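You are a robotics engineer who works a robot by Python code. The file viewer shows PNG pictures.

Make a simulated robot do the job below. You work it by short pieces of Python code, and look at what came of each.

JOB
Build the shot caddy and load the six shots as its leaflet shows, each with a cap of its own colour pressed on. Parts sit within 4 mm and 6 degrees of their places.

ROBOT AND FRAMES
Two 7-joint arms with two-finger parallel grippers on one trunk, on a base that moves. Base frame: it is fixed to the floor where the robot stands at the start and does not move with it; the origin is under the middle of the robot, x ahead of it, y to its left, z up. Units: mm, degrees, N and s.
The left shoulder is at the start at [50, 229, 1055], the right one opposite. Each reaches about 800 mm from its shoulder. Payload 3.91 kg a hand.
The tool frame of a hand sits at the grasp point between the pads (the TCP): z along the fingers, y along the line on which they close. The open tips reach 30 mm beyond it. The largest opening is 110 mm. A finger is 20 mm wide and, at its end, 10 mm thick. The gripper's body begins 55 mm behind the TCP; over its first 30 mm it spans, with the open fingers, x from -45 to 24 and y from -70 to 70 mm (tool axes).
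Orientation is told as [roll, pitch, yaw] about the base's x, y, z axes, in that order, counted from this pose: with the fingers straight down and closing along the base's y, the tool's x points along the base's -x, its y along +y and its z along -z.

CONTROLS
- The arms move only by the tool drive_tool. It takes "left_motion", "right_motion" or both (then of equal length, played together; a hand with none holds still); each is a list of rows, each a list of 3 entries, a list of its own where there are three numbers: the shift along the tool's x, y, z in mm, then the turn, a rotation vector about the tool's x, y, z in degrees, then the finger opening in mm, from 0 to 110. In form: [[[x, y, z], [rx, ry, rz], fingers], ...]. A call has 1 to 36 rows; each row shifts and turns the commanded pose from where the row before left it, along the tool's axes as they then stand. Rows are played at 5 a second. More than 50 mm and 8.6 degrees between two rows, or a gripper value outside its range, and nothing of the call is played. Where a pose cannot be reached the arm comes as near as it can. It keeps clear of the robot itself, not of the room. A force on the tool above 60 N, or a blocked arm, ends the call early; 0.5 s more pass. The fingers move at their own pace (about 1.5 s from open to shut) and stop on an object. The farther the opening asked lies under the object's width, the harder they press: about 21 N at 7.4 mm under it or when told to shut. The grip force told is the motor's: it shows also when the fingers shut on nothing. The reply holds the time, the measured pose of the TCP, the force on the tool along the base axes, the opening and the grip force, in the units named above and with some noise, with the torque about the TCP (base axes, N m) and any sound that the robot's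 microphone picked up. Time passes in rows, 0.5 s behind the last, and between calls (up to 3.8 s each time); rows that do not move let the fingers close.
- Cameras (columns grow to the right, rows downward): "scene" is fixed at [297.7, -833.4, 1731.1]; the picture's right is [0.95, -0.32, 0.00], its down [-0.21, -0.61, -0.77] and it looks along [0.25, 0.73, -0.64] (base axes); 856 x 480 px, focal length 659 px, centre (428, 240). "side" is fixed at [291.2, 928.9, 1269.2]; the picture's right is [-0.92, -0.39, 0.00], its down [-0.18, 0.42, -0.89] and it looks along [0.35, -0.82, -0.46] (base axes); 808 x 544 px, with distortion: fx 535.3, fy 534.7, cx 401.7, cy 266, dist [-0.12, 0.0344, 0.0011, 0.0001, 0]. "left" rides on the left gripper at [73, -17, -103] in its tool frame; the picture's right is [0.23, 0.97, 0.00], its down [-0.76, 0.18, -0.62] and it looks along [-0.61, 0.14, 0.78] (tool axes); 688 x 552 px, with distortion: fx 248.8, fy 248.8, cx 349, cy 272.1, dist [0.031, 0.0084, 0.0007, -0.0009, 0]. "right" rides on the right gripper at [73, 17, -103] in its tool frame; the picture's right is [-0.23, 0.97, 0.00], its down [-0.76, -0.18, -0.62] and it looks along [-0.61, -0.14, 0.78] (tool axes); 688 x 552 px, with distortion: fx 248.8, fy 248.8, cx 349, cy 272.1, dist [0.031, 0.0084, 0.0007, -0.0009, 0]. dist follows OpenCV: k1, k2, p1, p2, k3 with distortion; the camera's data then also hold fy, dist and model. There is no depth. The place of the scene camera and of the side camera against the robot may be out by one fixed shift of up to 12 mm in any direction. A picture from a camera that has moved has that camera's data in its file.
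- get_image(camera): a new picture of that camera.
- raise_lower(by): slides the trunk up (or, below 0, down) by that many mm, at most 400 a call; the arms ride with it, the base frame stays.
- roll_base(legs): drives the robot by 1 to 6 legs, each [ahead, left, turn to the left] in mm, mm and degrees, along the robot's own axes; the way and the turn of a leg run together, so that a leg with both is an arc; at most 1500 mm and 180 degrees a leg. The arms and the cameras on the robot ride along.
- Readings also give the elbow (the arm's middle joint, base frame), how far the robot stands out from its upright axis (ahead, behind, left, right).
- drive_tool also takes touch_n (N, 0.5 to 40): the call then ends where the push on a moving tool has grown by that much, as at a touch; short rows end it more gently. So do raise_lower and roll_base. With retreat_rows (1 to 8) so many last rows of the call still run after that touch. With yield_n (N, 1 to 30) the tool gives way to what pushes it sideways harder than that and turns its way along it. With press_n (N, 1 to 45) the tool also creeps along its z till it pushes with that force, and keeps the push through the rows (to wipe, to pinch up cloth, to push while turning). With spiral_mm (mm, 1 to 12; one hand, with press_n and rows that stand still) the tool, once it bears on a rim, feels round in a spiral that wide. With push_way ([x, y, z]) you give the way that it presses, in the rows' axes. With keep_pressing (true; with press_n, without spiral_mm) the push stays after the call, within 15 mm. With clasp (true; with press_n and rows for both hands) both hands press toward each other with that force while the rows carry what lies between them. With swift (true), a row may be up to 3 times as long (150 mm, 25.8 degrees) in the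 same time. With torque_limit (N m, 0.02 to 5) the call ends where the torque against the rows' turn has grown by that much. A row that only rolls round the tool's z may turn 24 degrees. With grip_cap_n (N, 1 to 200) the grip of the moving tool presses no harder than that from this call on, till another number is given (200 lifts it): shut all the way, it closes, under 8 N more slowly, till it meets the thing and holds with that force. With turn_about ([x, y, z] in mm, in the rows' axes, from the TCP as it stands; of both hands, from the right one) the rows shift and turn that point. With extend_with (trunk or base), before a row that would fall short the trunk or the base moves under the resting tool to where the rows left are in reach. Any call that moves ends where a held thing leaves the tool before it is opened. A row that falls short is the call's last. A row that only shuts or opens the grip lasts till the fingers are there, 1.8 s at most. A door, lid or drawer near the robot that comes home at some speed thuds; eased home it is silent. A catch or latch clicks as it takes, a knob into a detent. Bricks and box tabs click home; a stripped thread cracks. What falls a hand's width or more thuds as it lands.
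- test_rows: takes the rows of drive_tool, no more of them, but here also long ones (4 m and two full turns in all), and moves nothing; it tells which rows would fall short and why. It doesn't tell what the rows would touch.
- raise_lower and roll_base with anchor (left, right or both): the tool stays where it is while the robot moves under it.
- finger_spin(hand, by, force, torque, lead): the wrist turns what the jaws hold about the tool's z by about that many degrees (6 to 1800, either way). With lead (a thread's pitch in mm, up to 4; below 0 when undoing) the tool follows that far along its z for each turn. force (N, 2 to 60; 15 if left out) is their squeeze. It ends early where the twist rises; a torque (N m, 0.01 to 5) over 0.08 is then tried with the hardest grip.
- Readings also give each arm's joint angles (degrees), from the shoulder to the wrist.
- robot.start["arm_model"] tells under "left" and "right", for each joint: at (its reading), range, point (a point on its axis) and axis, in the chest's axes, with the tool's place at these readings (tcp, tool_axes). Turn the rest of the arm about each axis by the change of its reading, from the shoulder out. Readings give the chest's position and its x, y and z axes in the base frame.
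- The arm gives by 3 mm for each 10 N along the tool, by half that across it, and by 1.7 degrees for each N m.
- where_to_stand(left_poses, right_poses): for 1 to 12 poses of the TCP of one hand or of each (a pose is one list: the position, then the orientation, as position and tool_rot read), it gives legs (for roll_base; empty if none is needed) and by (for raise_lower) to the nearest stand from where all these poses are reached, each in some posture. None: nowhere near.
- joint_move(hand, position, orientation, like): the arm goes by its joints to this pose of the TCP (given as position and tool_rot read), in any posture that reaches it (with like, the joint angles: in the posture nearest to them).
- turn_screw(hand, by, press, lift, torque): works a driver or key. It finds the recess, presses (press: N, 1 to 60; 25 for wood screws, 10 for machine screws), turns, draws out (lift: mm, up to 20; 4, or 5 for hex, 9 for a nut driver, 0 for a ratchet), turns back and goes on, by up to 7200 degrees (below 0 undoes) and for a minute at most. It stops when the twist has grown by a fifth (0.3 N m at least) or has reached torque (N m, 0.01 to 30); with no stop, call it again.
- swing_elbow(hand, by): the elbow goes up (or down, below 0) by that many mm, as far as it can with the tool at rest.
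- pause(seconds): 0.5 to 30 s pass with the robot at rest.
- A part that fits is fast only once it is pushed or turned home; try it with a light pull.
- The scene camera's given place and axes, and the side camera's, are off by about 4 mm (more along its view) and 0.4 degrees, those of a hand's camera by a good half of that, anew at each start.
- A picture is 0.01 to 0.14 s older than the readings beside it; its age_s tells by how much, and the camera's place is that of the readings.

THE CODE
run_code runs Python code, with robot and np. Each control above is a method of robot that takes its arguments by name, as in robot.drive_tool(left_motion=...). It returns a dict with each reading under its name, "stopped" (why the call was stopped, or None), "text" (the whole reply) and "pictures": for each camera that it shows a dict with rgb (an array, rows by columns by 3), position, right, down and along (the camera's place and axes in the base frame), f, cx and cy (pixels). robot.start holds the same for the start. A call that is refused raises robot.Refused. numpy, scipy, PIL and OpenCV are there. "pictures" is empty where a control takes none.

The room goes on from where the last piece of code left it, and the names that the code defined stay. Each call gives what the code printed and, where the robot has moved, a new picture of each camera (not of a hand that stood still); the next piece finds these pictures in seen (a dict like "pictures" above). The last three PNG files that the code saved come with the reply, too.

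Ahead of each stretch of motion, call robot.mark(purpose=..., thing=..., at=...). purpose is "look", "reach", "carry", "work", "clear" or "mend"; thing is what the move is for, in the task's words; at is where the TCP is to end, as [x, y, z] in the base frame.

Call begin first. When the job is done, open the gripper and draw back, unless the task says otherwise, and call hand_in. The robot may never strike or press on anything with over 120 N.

Request:
begin()

```text
The code runs in /workdir/runs/start0.
t: 0.0
left_position: [286.3, 336.6, 1014.6]
left_tool_rot: [0.0, 0.0, 0.0]
left_contact_force: [0.6, -0.3, -0.3]
left_torque: [0.02, 0.0, 0.02]
left_gripper_width: 109.9
left_finger_force: 0.2
left_joint angles: [9.2, 108.6, 15.2, 128.9, 120.0, -96.5, 41.7]
left_elbow: [52.8, 522.3, 1160.3]
right_position: [352.6, -1.5, 1053.6]
right_tool_rot: [0.0, 0.0, 0.0]
right_contact_force: [-0.1, -0.6, 0.0]
right_torque: [0.01, 0.01, -0.01]
right_gripper_width: 110.0
right_finger_force: 0.0
right_joint angles: [109.2, 14.9, -75.9, 100.1, -67.7, 104.5, -89.5]
right_elbow: [337.1, -291.9, 1158.5]
trunk travel left (down, up): [-275.0, 228.0]
robot x, y, heading: [-0.7, 0.7, 0.0]
stands out: [408.0, 295.0, 593.0, 347.0]
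chest position: [0.3, -0.2, 1054.3]
chest axes: [[1.0, 0.0, 0.0], [0.0, 1.0, 0.0], [0.0, 0.0, 1.0]]
at 0 s; pictures: scene, right, left, side
```

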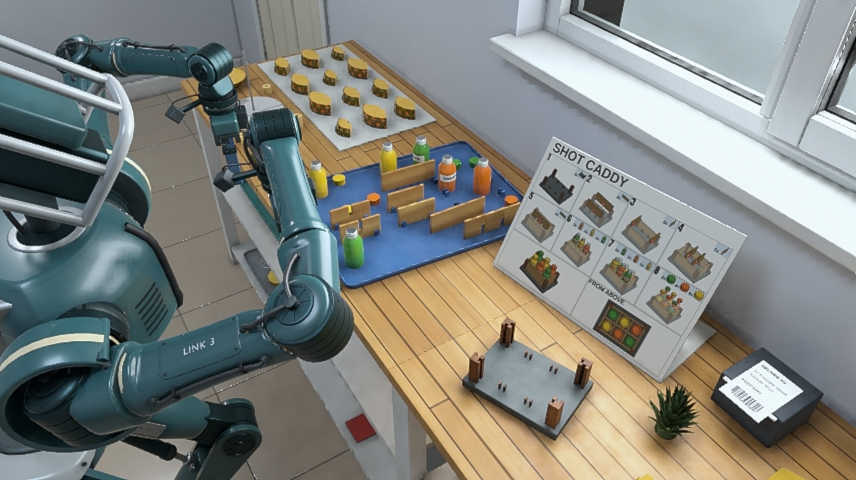

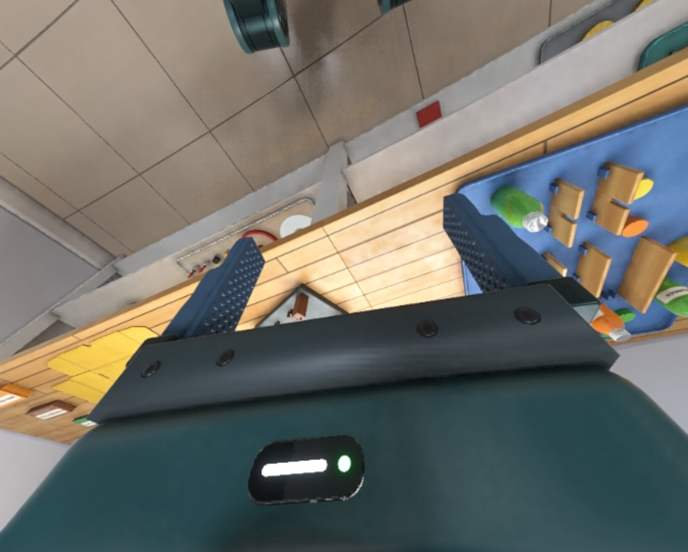

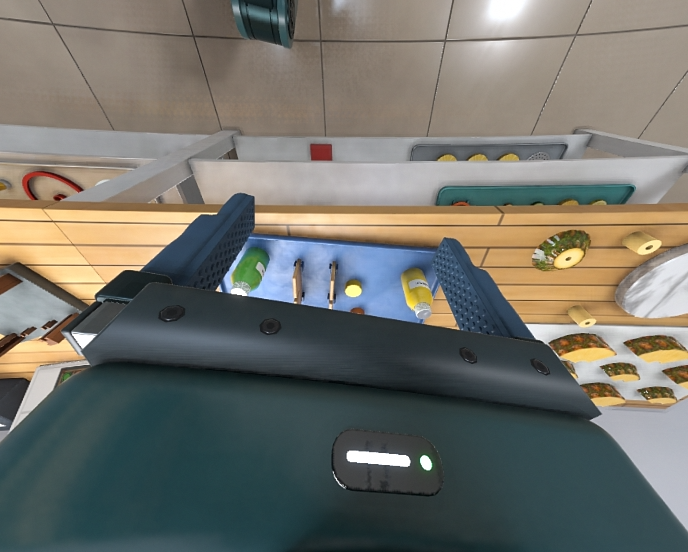

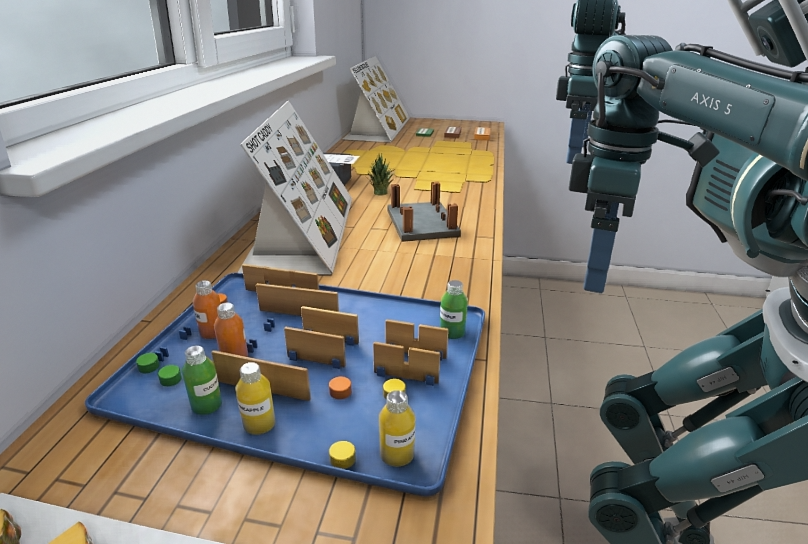

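```python
import numpy as np, cv2
from PIL import Image
print(robot.start.keys())
print(robot.start['text'])
P=robot.start['pictures']
for k,v in P.items():
    print(k,{a:(b if a!='rgb' else b.shape) for a,b in v.items()})
def crop(pic,box,s,name):
    im=pic['rgb'] if isinstance(pic,dict) else pic
    x0,y0,x1,y1=box
    c=cv2.resize(im[y0:y1,x0:x1],None,fx=s,fy=s,interpolation=cv2.INTER_CUBIC)
    Image.fromarray(c).save(name)
crop(P['scene'],(485,125,760,390),4,'a.png')
crop(P['scene'],(295,125,535,300),5,'b.png')
crop(P['side'],(70,250,500,510),3,'c.png')
print(robot.start['arm_model'])
```

```text
dict_keys(['stopped', 'text', 't', 'left_position', 'left_tool_rot', 'left_contact_force', 'left_torque', 'left_gripper_width', 'left_finger_force', 'left_joint angles', 'left_elbow', 'right_position', 'right_tool_rot', 'right_contact_force', 'right_torque', 'right_gripper_width', 'right_finger_force', 'right_joint angles', 'right_elbow', 'trunk travel left (down, up)', 'robot x, y, heading', 'stands out', 'chest position', 'chest axes', 'pictures', 'arm_model'])
t: 0.0
left_position: [286.3, 336.6, 1014.6]
left_tool_rot: [0.0, 0.0, 0.0]
left_contact_force: [0.6, -0.3, -0.3]
left_torque: [0.02, 0.0, 0.02]
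left_gripper_width: 109.9
left_finger_force: 0.2
left_joint angles: [9.2, 108.6, 15.2, 128.9, 120.0, -96.5, 41.7]
left_elbow: [52.8, 522.3, 1160.3]
right_position: [352.6, -1.5, 1053.6]
right_tool_rot: [0.0, 0.0, 0.0]
right_contact_force: [-0.1, -0.6, 0.0]
right_torque: [0.01, 0.01, -0.01]
right_gripper_width: 110.0
right_finger_force: 0.0
right_joint angles: [109.2, 14.9, -75.9, 100.1, -67.7, 104.5, -89.5]
right_elbow: [337.1, -291.9, 1158.5]
trunk travel left (down, up): [-275.0, 228.0]
robot x, y, heading: [-0.7, 0.7, 0.0]
stands out: [408.0, 295.0, 593.0, 347.0]
chest position: [0.3, -0.2, 1054.3]
chest axes: [[1.0, 0.0, 0.0], [0.0, 1.0, 0.0], [0.0, 0.0, 1.0]]
scene {'position': array([ 297.7, -833.4, 1731.1]), 'right': array([ 0.9465, -0.3227,  0.    ]), 'down': array([-0.2068, -0.6065, -0.7677]), 'along': array([ 0.2478,  0.7266, -0.6408]), 'f': 659.4, 'cx': 428.0, 'cy': 240.0, 'age_s': 0.045, 'rgb': (480, 856, 3)}
right {'position': array([ 277.8,   16.5, 1155.8]), 'right': array([0.2296, 0.9733, 0.    ]), 'down': array([ 0.761 , -0.1796,  0.6234]), 'along': array([ 0.6068, -0.1431, -0.7819]), 'f': 248.8, 'cx': 349.0, 'cy': 272.1, 'fy': 248.8, 'dist': array([ 0.031 ,  0.0084,  0.0007, -0.0009,  0.    ]), 'model': 'radial', 'age_s': 0.028, 'rgb': (552, 688, 3)}
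left {'position': array([ 213.9,  320.1, 1119.6]), 'right': array([-0.2284,  0.9735,  0.0014]), 'down': array([0.7616, 0.1778, 0.6233]), 'along': array([ 0.6065,  0.1434, -0.782 ]), 'f': 248.8, 'cx': 349.0, 'cy': 272.1, 'fy': 248.8, 'dist': array([ 0.031 ,  0.0084,  0.0007, -0.0009,  0.    ]), 'model': 'radial', 'age_s': 0.029, 'rgb': (552, 688, 3)}
side {'position': array([ 291.2,  928.9, 1269.2]), 'right': array([-0.9213, -0.3888,  0.    ]), 'down': array([-0.179 ,  0.4243, -0.8877]), 'along': array([ 0.3451, -0.8178, -0.4605]), 'f': 535.3, 'cx': 401.7, 'cy': 266.0, 'fy': 534.7, 'dist': array([-1.20e-01,  3.44e-02,  1.10e-03,  1.00e-04,  0.00e+00]), 'model': 'radial', 'age_s': 0.09, 'rgb': (544, 808, 3)}
{'left': {'at': [9.16, 108.63, 15.24, 128.91, 119.97, -96.46, 41.72], 'range': [[-66.0, 170.0], [-23.0, 147.0], [-147.0, 147.0], [2.0, 144.0], [-164.0, 164.0], [-115.0, 115.0], [-172.0, 172.0]], 'point': [[50.0, 164.6, 0.0], [50.0, 229.0, 0.0], [45.3, 317.1, 29.3], [52.5, 521.1, 105.7], [134.4, 471.4, 126.5], [285.8, 336.6, 149.5], [285.8, 336.6, 94.5]], 'axis': [[0.0, -1.0, 0.0], [0.9872, 0.0, 0.1593], [0.0509, -0.9476, -0.3153], [0.4052, 0.3082, -0.8607], [-0.7422, 0.6606, -0.1129], [-0.6648, -0.747, 0.0], [-0.0003, 0.0003, 1.0]], 'slides': [False, False, False, False, False, False, False], 'tcp': [285.9, 336.5, -40.5], 'tool_axes': [[-1.0, -0.0009, -0.0003], [-0.0009, 1.0, -0.0003], [0.0003, -0.0003, -1.0]]}, 'right': {'at': [109.16, 14.93, -75.87, 100.14, -67.7, 104.54, -89.53], 'range': [[-66.0, 170.0], [-23.0, 147.0], [-147.0, 147.0], [2.0, 144.0], [-164.0, 164.0], [-115.0, 115.0], [-172.0, 172.0]], 'point': [[50.0, -164.6, 0.0], [50.0, -229.0, 0.0], [134.9, -253.0, 29.5], [336.1, -290.1, 104.6], [353.9, -199.0, 136.1], [352.4, -1.6, 187.5], [352.4, -1.6, 132.5]],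 'axis': [[0.0, -1.0, 0.0], [0.3283, 0.0, -0.9446], [0.9127, -0.2577, 0.3172], [-0.3777, -0.2359, 0.8954], [-0.0072, 0.9677, 0.2519], [-1.0, -0.0074, -0.0001], [0.0001, 0.0008, -1.0]], 'slides': [False, False, False, False, False, False, False], 'tcp': [352.4, -1.4, -2.5], 'tool_axes': [[-1.0, 0.0007, -0.0001], [0.0007, 1.0, 0.0008], [0.0001, 0.0008, -1.0]]}}
at 0 s; pictures: a.png, b.png, c.png
```

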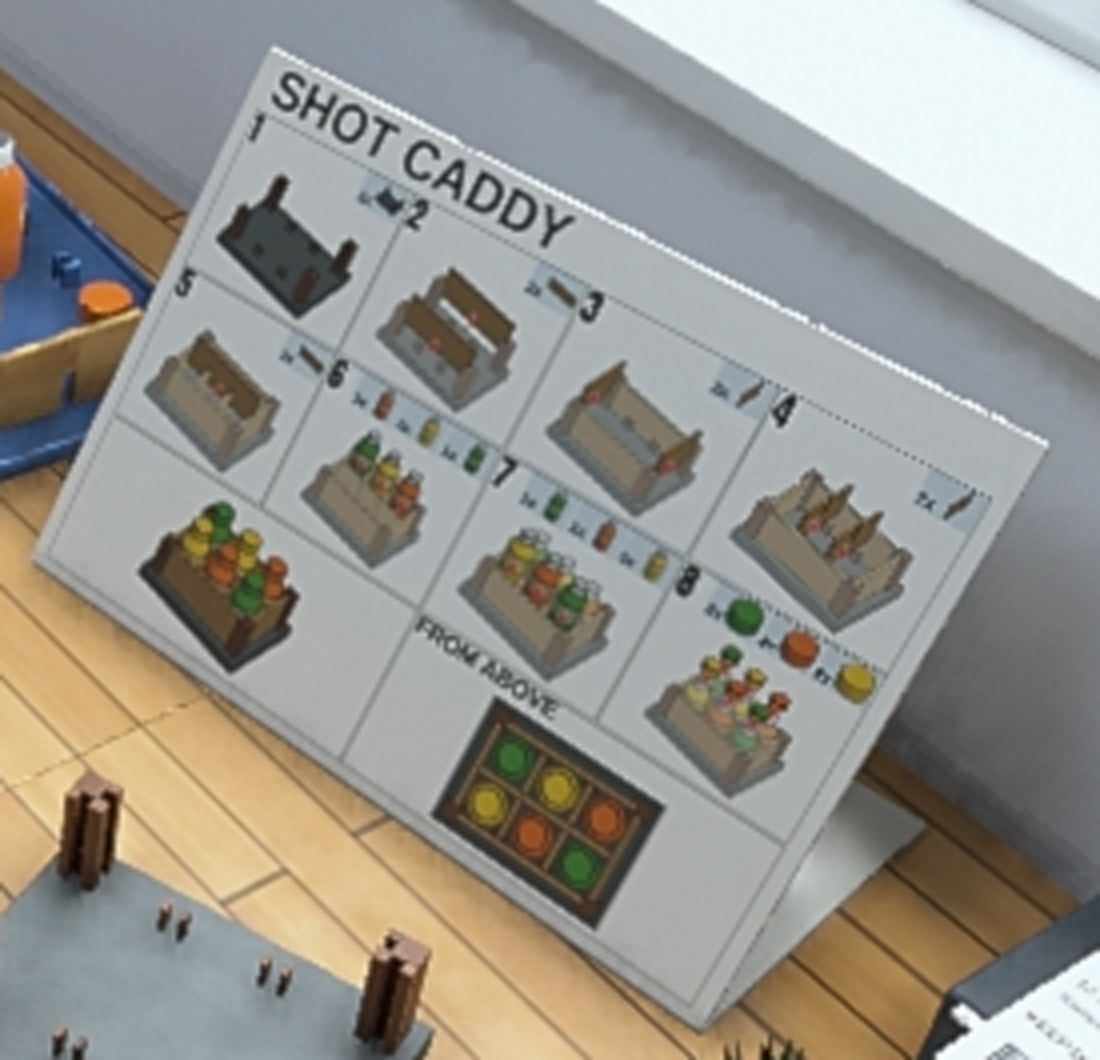

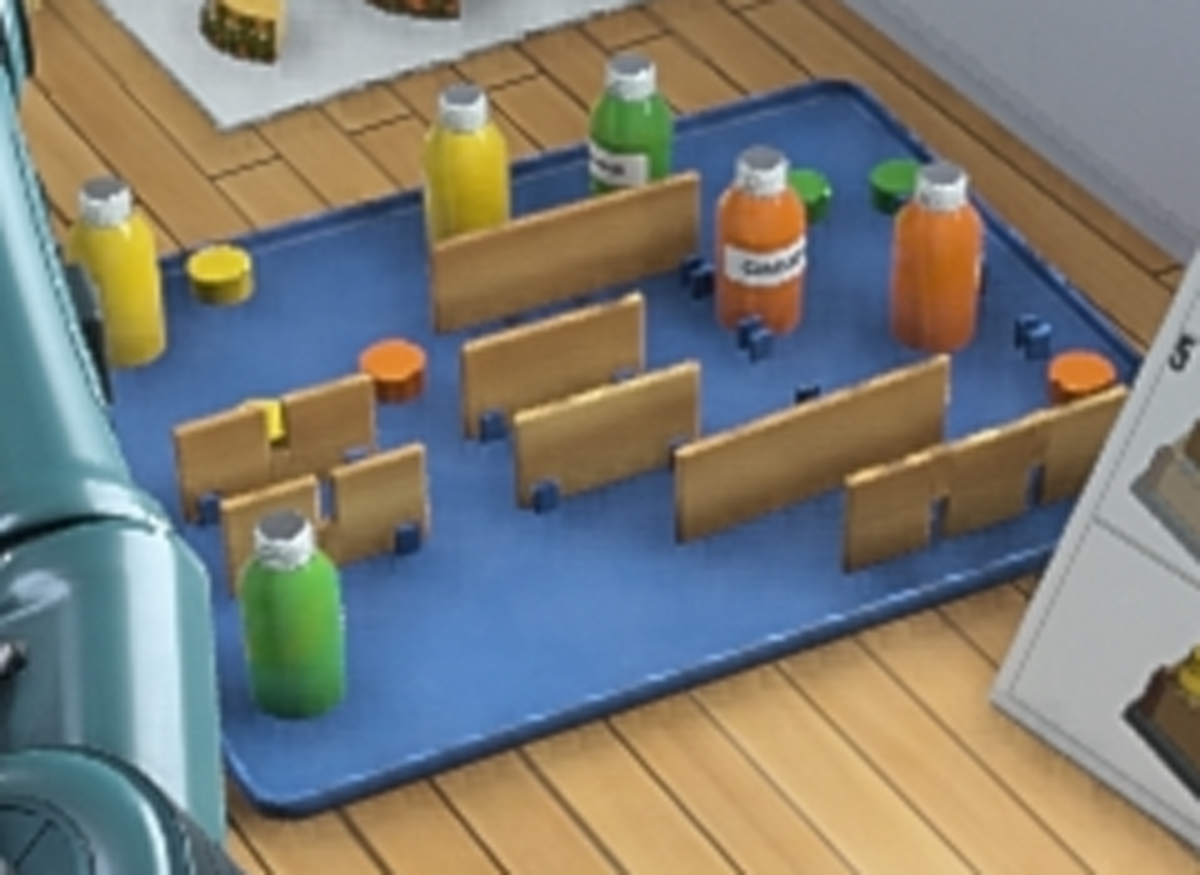

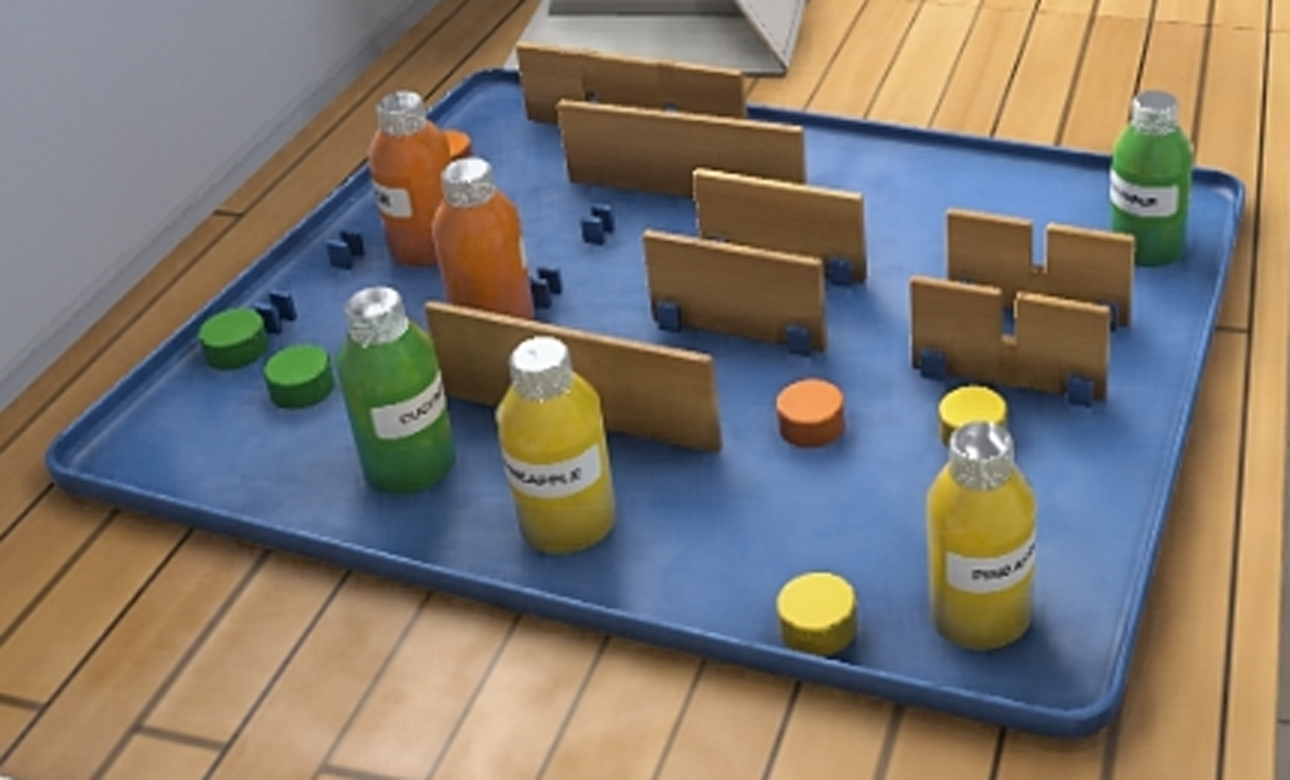

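```python
def grab(cam,n=1):
    ims=[];p=None
    for i in range(n):
        r=robot.get_image(camera=cam); p=r['pictures'][cam]; ims.append(p['rgb'].astype(np.float32))
    p=dict(p); p['rgb']=np.clip(np.mean(ims,0)+.5,0,255).astype(np.uint8); p['f32']=np.mean(ims,0)
    return p
S0={c:grab(c,8) for c in ['scene','side','left','right']}
r=robot.get_image(camera='scene'); print(r['text'])
# rectify leaflet
src=np.float32([[485+273/4,125+47/4],[485+1049/4,125+441/4],[485+705/4,125+1030/4],[485+33/4,125+563/4]])-0.375
dst=np.float32([[0,0],[1500,0],[1500,1060],[0,1060]])
H=cv2.getPerspectiveTransform(src,dst)
im=cv2.warpPerspective(S0['scene']['rgb'],H,(1500,1060),flags=cv2.INTER_LANCZOS4)
Image.fromarray(im).save('a.png')
crop(S0['scene'],(450,305,610,450),7,'b.png')
crop(S0['side'],(375,170,475,250),11,'c.png')
```

```text
taken
at 0 s; pictures: a.png, b.png, c.png
```

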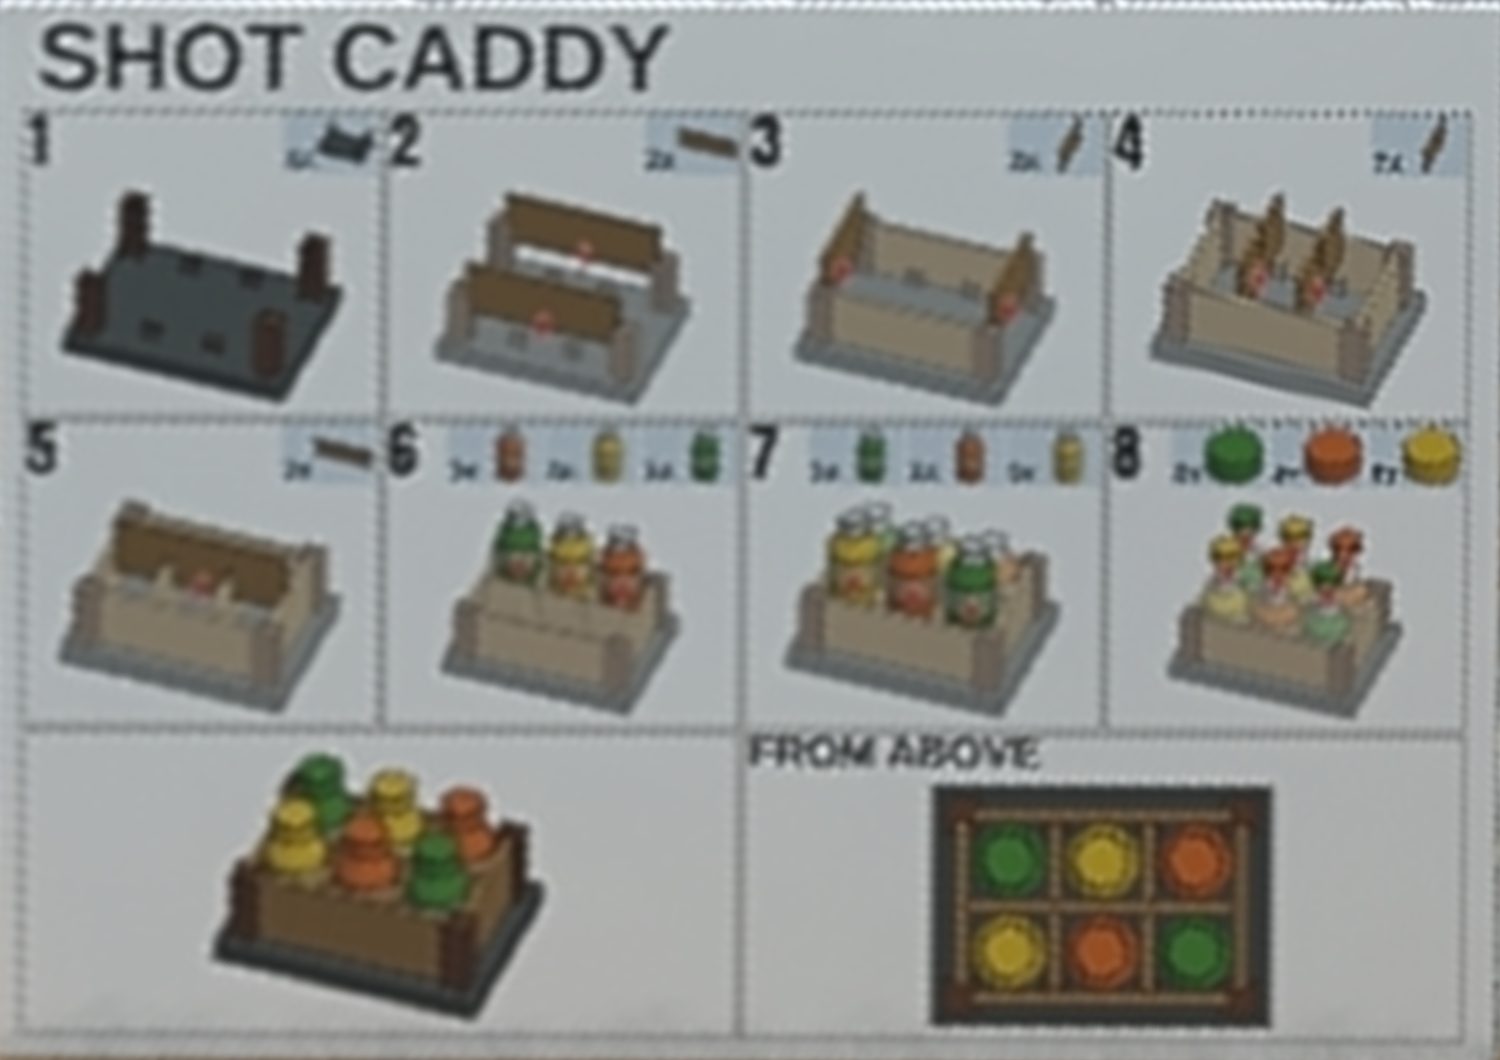

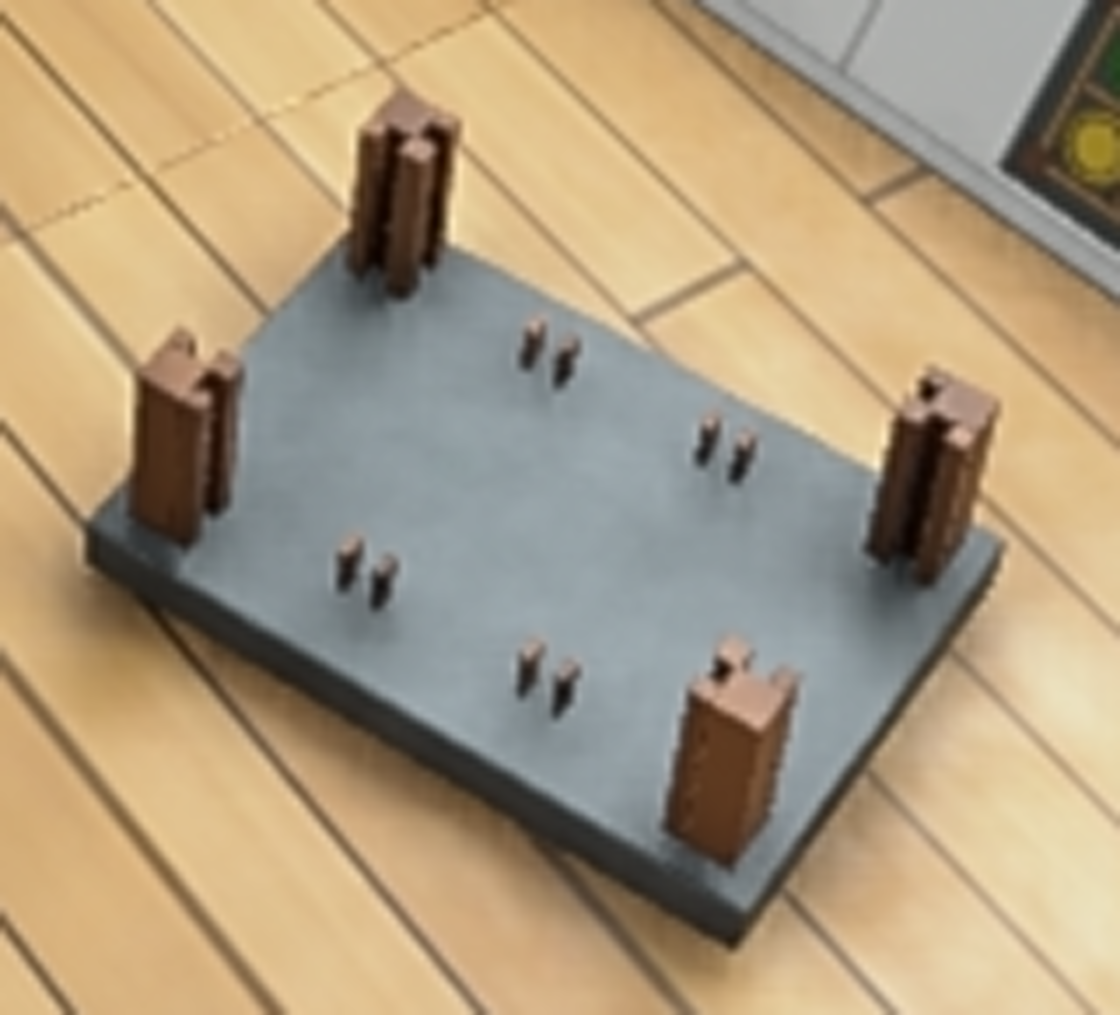

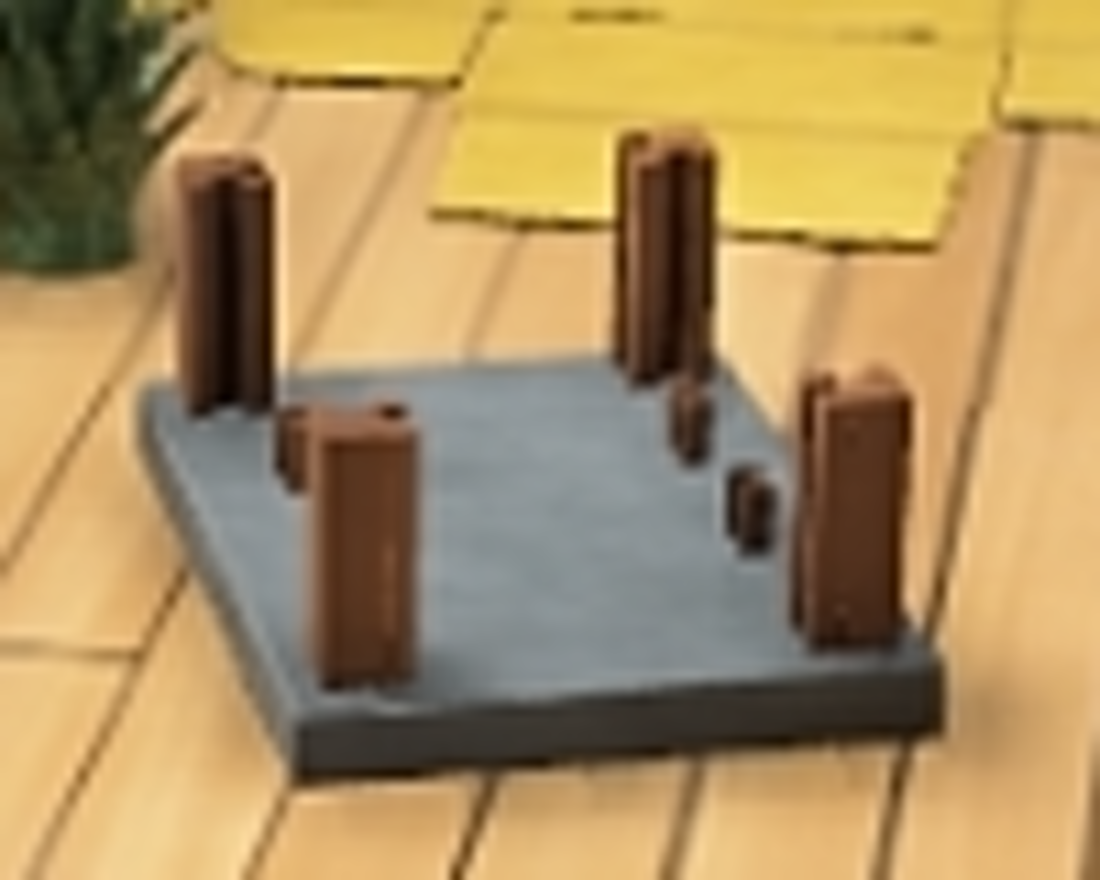

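```python
from scipy.spatial.transform import Rotation as Rot
from scipy.optimize import least_squares
np.set_printoptions(precision=2,suppress=True,linewidth=150)
def KD(p):
    K=np.array([[p['f'],0,p['cx']],[0,p.get('fy',p['f']),p['cy']],[0,0,1.]])
    return K,np.array(p.get('dist',np.zeros(5)),float)
def Rcam(p):
    M=np.array([p['right'],p['down'],p['along']],float)
    U,_,Vt=np.linalg.svd(M); return U@Vt
def proj(p,X):
    X=np.atleast_2d(np.array(X,float)); K,D=KD(p)
    c=(X-p['position'])@Rcam(p).T
    x=c[:,0]/c[:,2]; y=c[:,1]/c[:,2]; r2=x*x+y*y
    k=1+D[0]*r2+D[1]*r2**2+D[4]*r2**3
    xd=x*k+2*D[2]*x*y+D[3]*(r2+2*x*x); yd=y*k+D[2]*(r2+2*y*y)+2*D[3]*x*y
    return np.stack([K[0,0]*xd+K[0,2],K[1,1]*yd+K[1,2]],1)
def ray(p,uv):
    K,D=KD(p)
    u=cv2.undistortPointsIter(np.array(uv,float).reshape(-1,1,2),K,D,None,None,(3,100,1e-9)).reshape(-1,2)
    d=np.c_[u,np.ones(len(u))]@Rcam(p)
    return d/np.linalg.norm(d,axis=1,keepdims=True)
def onz(p,uv,z):
    d=ray(p,uv); o=np.array(p['position'],float)
    return o+d*((z-o[2])/d[:,2])[:,None]
def tri(obs):
    A=np.zeros((3,3));b=np.zeros(3)
    for p,uv in obs:
        d=ray(p,uv)[0];M=np.eye(3)-np.outer(d,d);A+=M;b+=M@p['position']
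    X=np.linalg.solve(A,b)
    return X,[np.round(proj(p,X)[0]-uv,1) for p,uv in obs]
def zoom(p,box,s,name,pts=None,lines=None,step=10,gamma=1.0):
    im=p['rgb']; x0,y0,x1,y1=[int(v) for v in box]
    x0=max(x0,0);y0=max(y0,0)
    c=cv2.resize(im[y0:y1,x0:x1],None,fx=s,fy=s,interpolation=cv2.INTER_CUBIC).copy()
    if gamma!=1: c=(255*(c/255.)**gamma).astype(np.uint8)
    f=lambda uv:(int(round(((uv[0]-x0+.5)*s-.5)*16)),int(round(((uv[1]-y0+.5)*s-.5)*16)))
    for u in range((x0//step+1)*step,x1,step):
        a=f((u,y0))[0]//16; cv2.line(c,(a,0),(a,7),(255,255,0),1); cv2.putText(c,str(u),(a-12,20),0,.4,(255,255,0),1)
    for v in range((y0//step+1)*step,y1,step):
        a=f((x0,v))[1]//16; cv2.line(c,(0,a),(7,a),(255,255,0),1); cv2.putText(c,str(v),(9,a+4),0,.4,(255,255,0),1)
    if pts is not None:
        for uv in proj(p,pts): cv2.circle(c,f(uv),32,(255,0,255),-1,cv2.LINE_AA,4)
    if lines is not None:
        for L in lines:
            uv=proj(p,L)
            for a,b in zip(uv[:-1],uv[1:]): cv2.line(c,f(a),f(b),(0,255,255),1,cv2.LINE_AA,4)
    if name: Image.fromarray(c).save(name)
    return c
def uz(box,s,xy): # zoomed px -> px
    return (np.array(xy,float)+.5)/s-.5+np.array(box[:2])
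zoom(S0['scene'],(320,155,450,260),10,'a.png')
zoom(S0['scene'],(410,140,530,250),10,'b.png')
zoom(S0['side'],(200,255,460,415),6,'c.png')
```

```text
at 0 s; pictures: a.png, b.png, c.png
```

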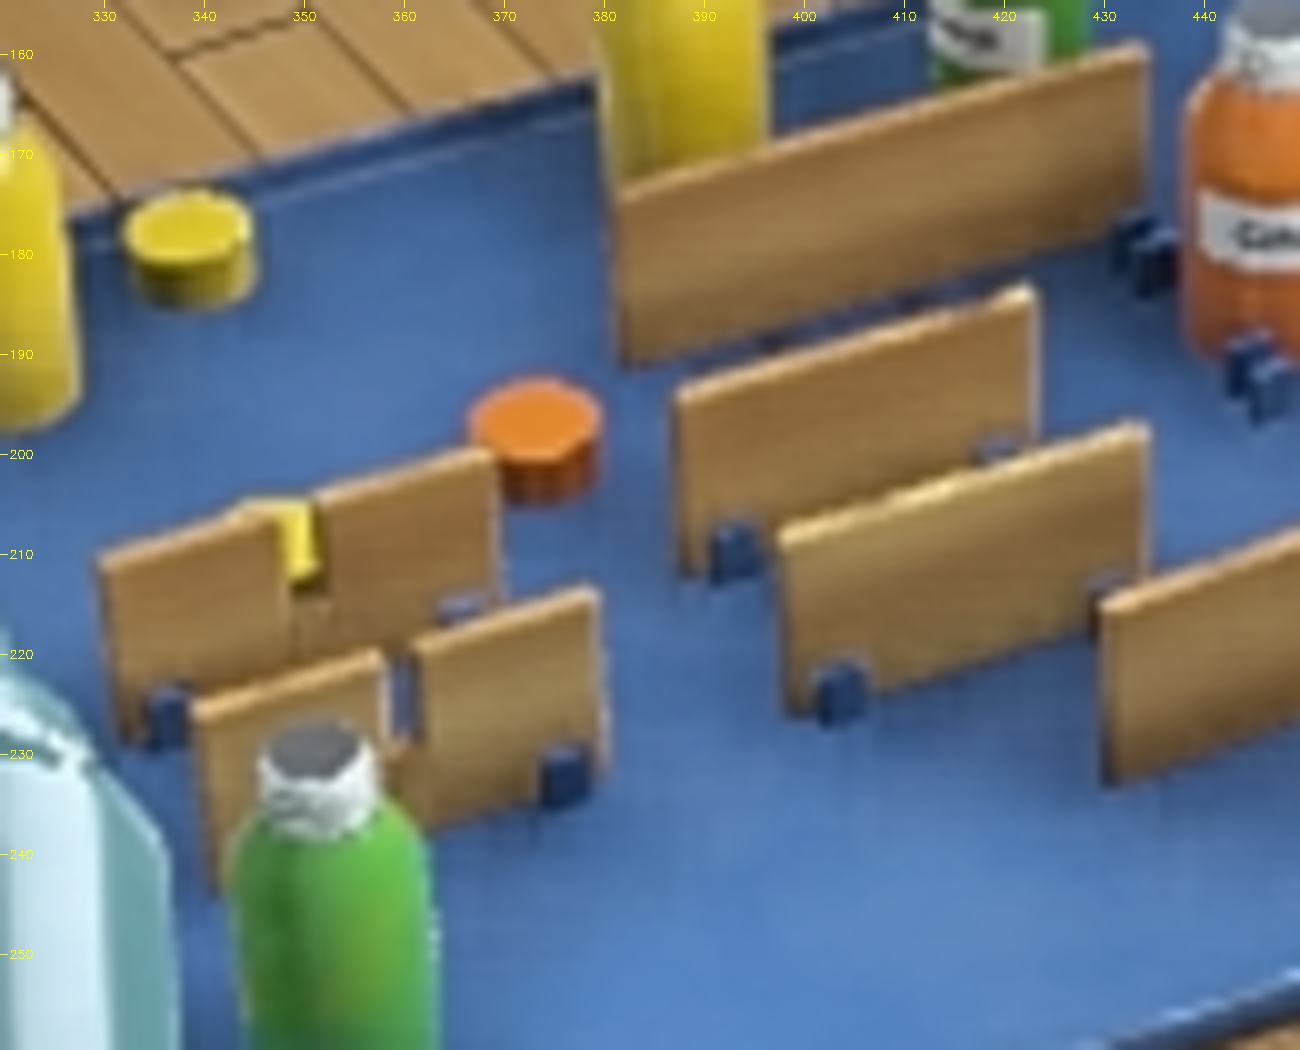

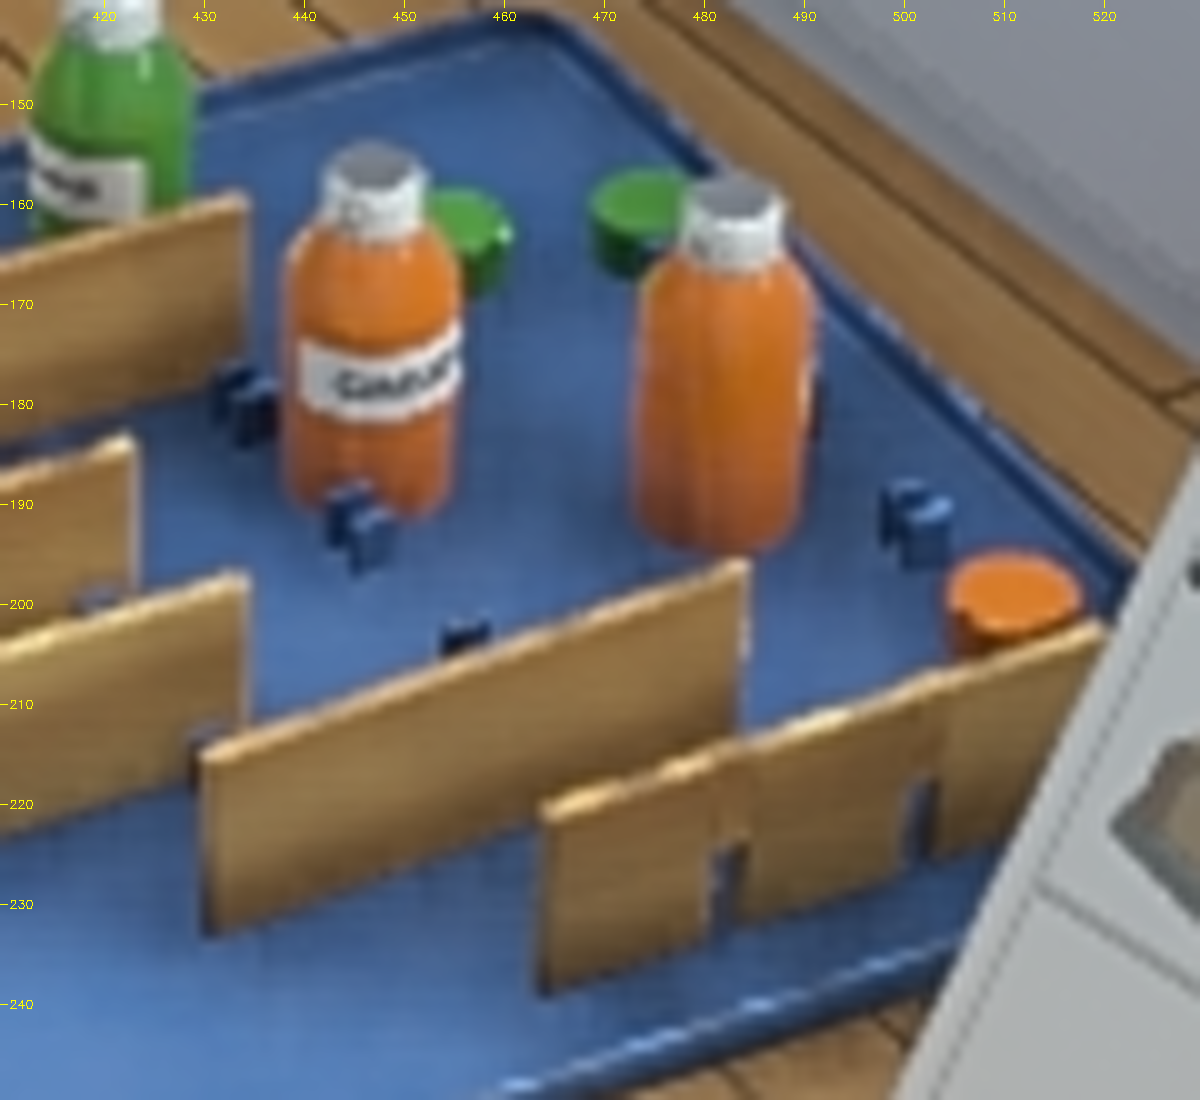

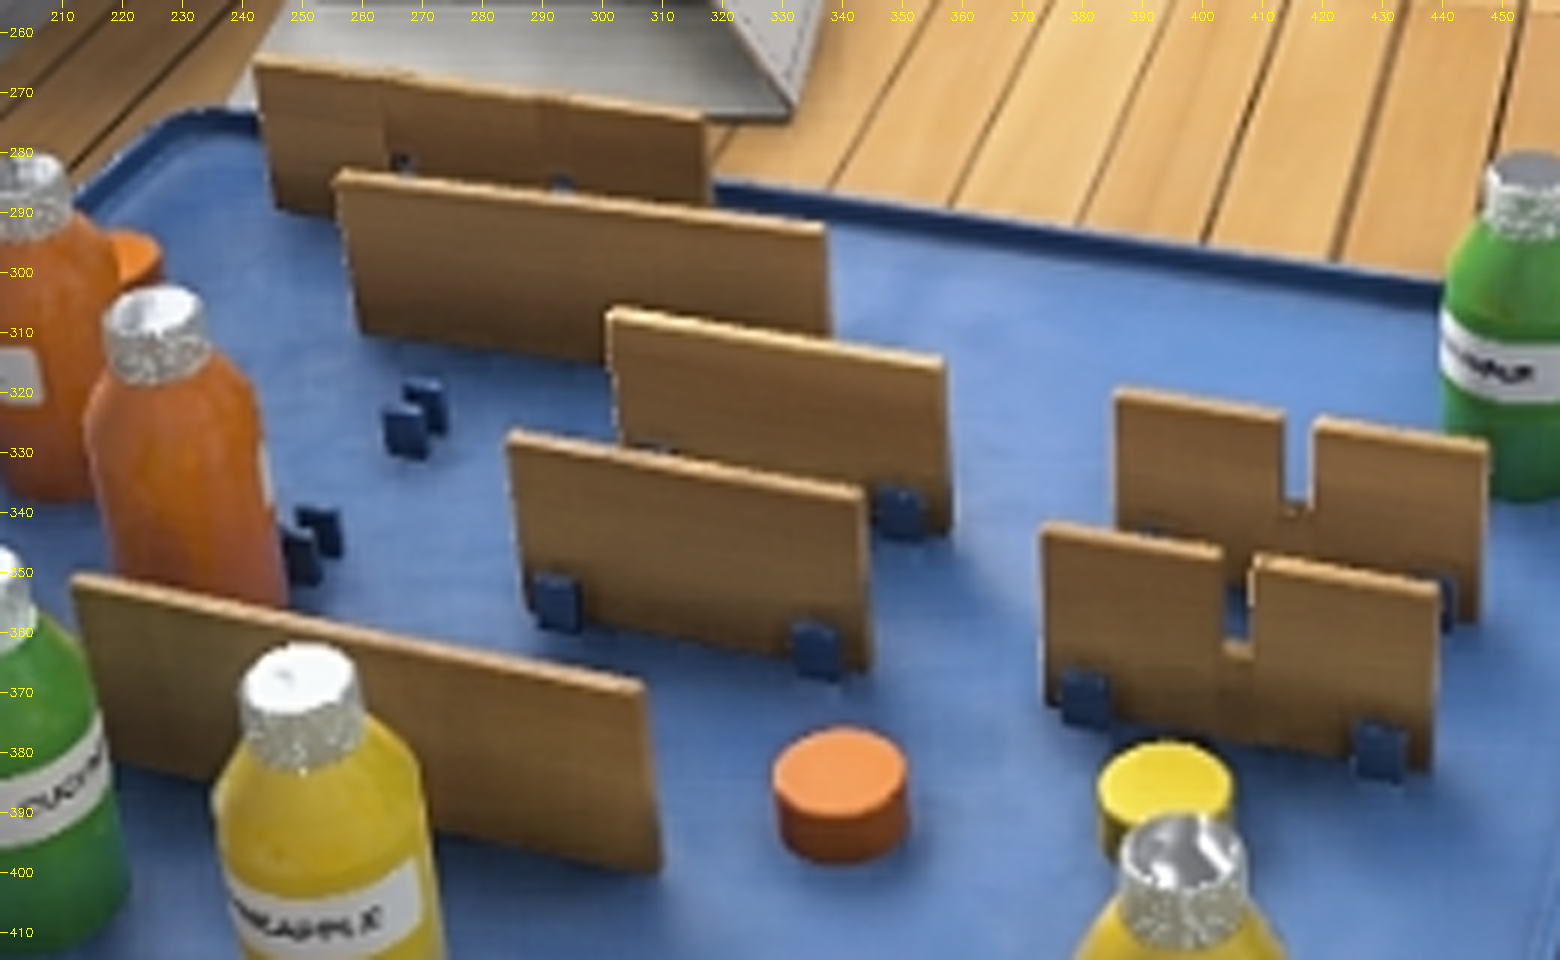

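```python
sc,sd=S0['scene'],S0['side']
A=lambda xy:uz((320,155),10,xy); B=lambda xy:uz((410,140),10,xy); C=lambda xy:uz((200,255),6,xy)
obs={
'LA_lo':(A((620,197)),C((645,686))),'LA_hi':(A((1142,50)),C((72,580))),'LA_lob':(A((624,362)),C((662,872))),
'S1_lo':(A((680,393)),C((863,492))),'S1_hi':(A((1032,290)),C((508,436))),'S1_lob':(A((686,575)),C((871,670))),
'S2_lo':(A((781,535)),C((945,361))),'S2_hi':(A((1145,428)),C((608,315))),'S2_lob':(A((788,712)),C((952,533))),
'D1_lo':(A((101,562)),C((1438,590))),'D1_hi':(A((492,455)),C((1042,528))),'D1_lob':(A((123,740)),C((1432,771))),
'D2_lo':(A((193,712)),C((1488,444))),'D2_hi':(A((597,592)),C((1116,394))),
'LB_lo':(A((1103,603)),C((826,228))),'LB_hi':(B((747,565)),C((337,176))),
'LD_lo':(B((543,810)),C((706,115))),'LD_hi':(B((1102,627)),C((254,60))),
'capO1':(A((535,420)),C((840,771))),'G1':(A((316,751)),C((1528,170))),'O1':(B((375,168)),C((154,310))),
}
T0={}
for k,(a,b) in obs.items():
    X,e=tri([(sc,a),(sd,b)]); T0[k]=X; print(k,X,e)
for n in ['LA','LB','LD','S1','S2','D1','D2']:
    d=T0[n+'_hi']-T0[n+'_lo']; print(n,np.linalg.norm(d).round(1),np.degrees(np.arctan2(d[1],d[0])).round(1),(T0[n+'_hi']+T0[n+'_lo'])/2)
Bs=lambda xy:uz((450,305),7,xy); Bd=lambda xy:uz((375,170),11,xy)
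for k,a,b in [('postFL',(185,365),(855,385)),('postBL',(408,122),(362,418)),('postBR',(945,405),(226,167)),('postFR',(742,685),(665,140)),('cFL',(87,528),(942,660)),('cFLb',(87,565),(942,738)),('cBR',(1003,543),(142,385))]:
    X,e=tri([(sc,Bs(a)),(sd,Bd(b))]); T0[k]=X; print(k,X,e)
zoom(S0['side'],(120,265,290,445),6,'a.png')
zoom(S0['left'],(215,215,455,335),6,'b.png')
zoom(S0['right'],(470,130,688,350),6,'c.png')
```

```text
LA_lo [621.52 464.06 827.56] [array([ 0.2, -0.2]), array([0.5, 0.3])]
LA_hi [763.45 485.17 827.81] [array([ 0.3, -0.4]), array([0.8, 0.6])]
LA_lob [620.81 466.71 776.64] [array([ 0.2, -0.2]), array([0.4, 0.2])]
S1_lo [612.44 380.45 828.14] [array([ 0.2, -0.2]), array([0.4, 0.2])]
S1_hi [703.79 394.11 828.04] [array([ 0.3, -0.3]), array([0.5, 0.4])]
S1_lob [612.48 380.99 774.79] [array([ 0.4, -0.3]), array([0.8, 0.5])]
S2_lo [619.9  321.27 827.87] [array([ 0.5, -0.4]), array([0.9, 0.5])]
S2_hi [712.   334.83 826.87] [array([ 0.5, -0.4]), array([0.8, 0.5])]
S2_lob [620.02 322.27 775.33] [array([ 0.4, -0.3]), array([0.7, 0.4])]
D1_lo [472.41 362.36 826.83] [array([ 0.8, -0.4]), array([1.4, 0.6])]
D1_hi [566.67 374.74 825.99] [array([ 0.7, -0.5]), array([1.2, 0.7])]
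D1_lob [472.23 362.85 774.51] [array([ 0.7, -0.3]), array([1.1, 0.5])]
D2_lo [480.26 302.22 827.12] [array([ 1. , -0.5]), array([1.6, 0.7])]
D2_hi [574.88 315.92 826.37] [array([ 0.5, -0.3]), array([0.8, 0.4])]
LB_lo [680.73 273.92 827.73] [array([ 0.5, -0.4]), array([0.7, 0.5])]
LB_hi [823.82 301.66 826.97] [array([ 0.3, -0.4]), array([0.5, 0.4])]
LD_lo [745.15 230.02 827.64] [array([ 0.4, -0.4]), array([0.5, 0.4])]
LD_hi [891.43 252.58 827.19] [array([ 0.3, -0.3]), array([0.4, 0.3])]
capO1 [590.86 433.54 789.77] [array([ 0.7, -0.5]), array([1.3, 0.7])]
G1 [494.11 233.45 865.21] [array([ 1.1, -0.6]), array([1.5, 0.7])]
O1 [777.35 429.99 867.06] [array([ 0.1, -0.1]), array([0.2, 0.2])]
LA 143.5 8.5 [692.48 474.61 827.68]
LB 145.7 11.0 [752.28 287.79 827.35]
LD 148.0 8.8 [818.29 241.3  827.42]
S1 92.4 8.5 [658.11 387.28 828.09]
S2 93.1 8.4 [665.95 328.05 827.37]
D1 95.1 7.5 [519.54 368.55 826.41]
D2 95.6 8.2 [527.57 309.07 826.74]
postFL [ 621.26 -149.47  840.86] [array([ 1.1, -0.8]), array([1. , 0.5])]
postBL [706.73 -92.44 841.12] [array([ 0.8, -0.7]), array([0.7, 0.5])]
postBR [ 792.82 -222.23  841.77] [array([ 0.9, -0.8]), array([0.7, 0.5])]
postFR [ 708.46 -279.98  840.97] [array([ 1.4, -1.2]), array([1. , 0.6])]
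cFL [ 598.63 -147.58  784.24] [array([ 1.5, -1. ]), array([1.3, 0.6])]
cFLb [ 598.55 -146.91  767.42] [array([ 1. , -0.6]), array([0.8, 0.4])]
cBR [ 816.43 -227.47  784.4 ] [array([ 0.9, -0.8]), array([0.7, 0.5])]
at 0 s; pictures: a.png, b.png, c.png
```

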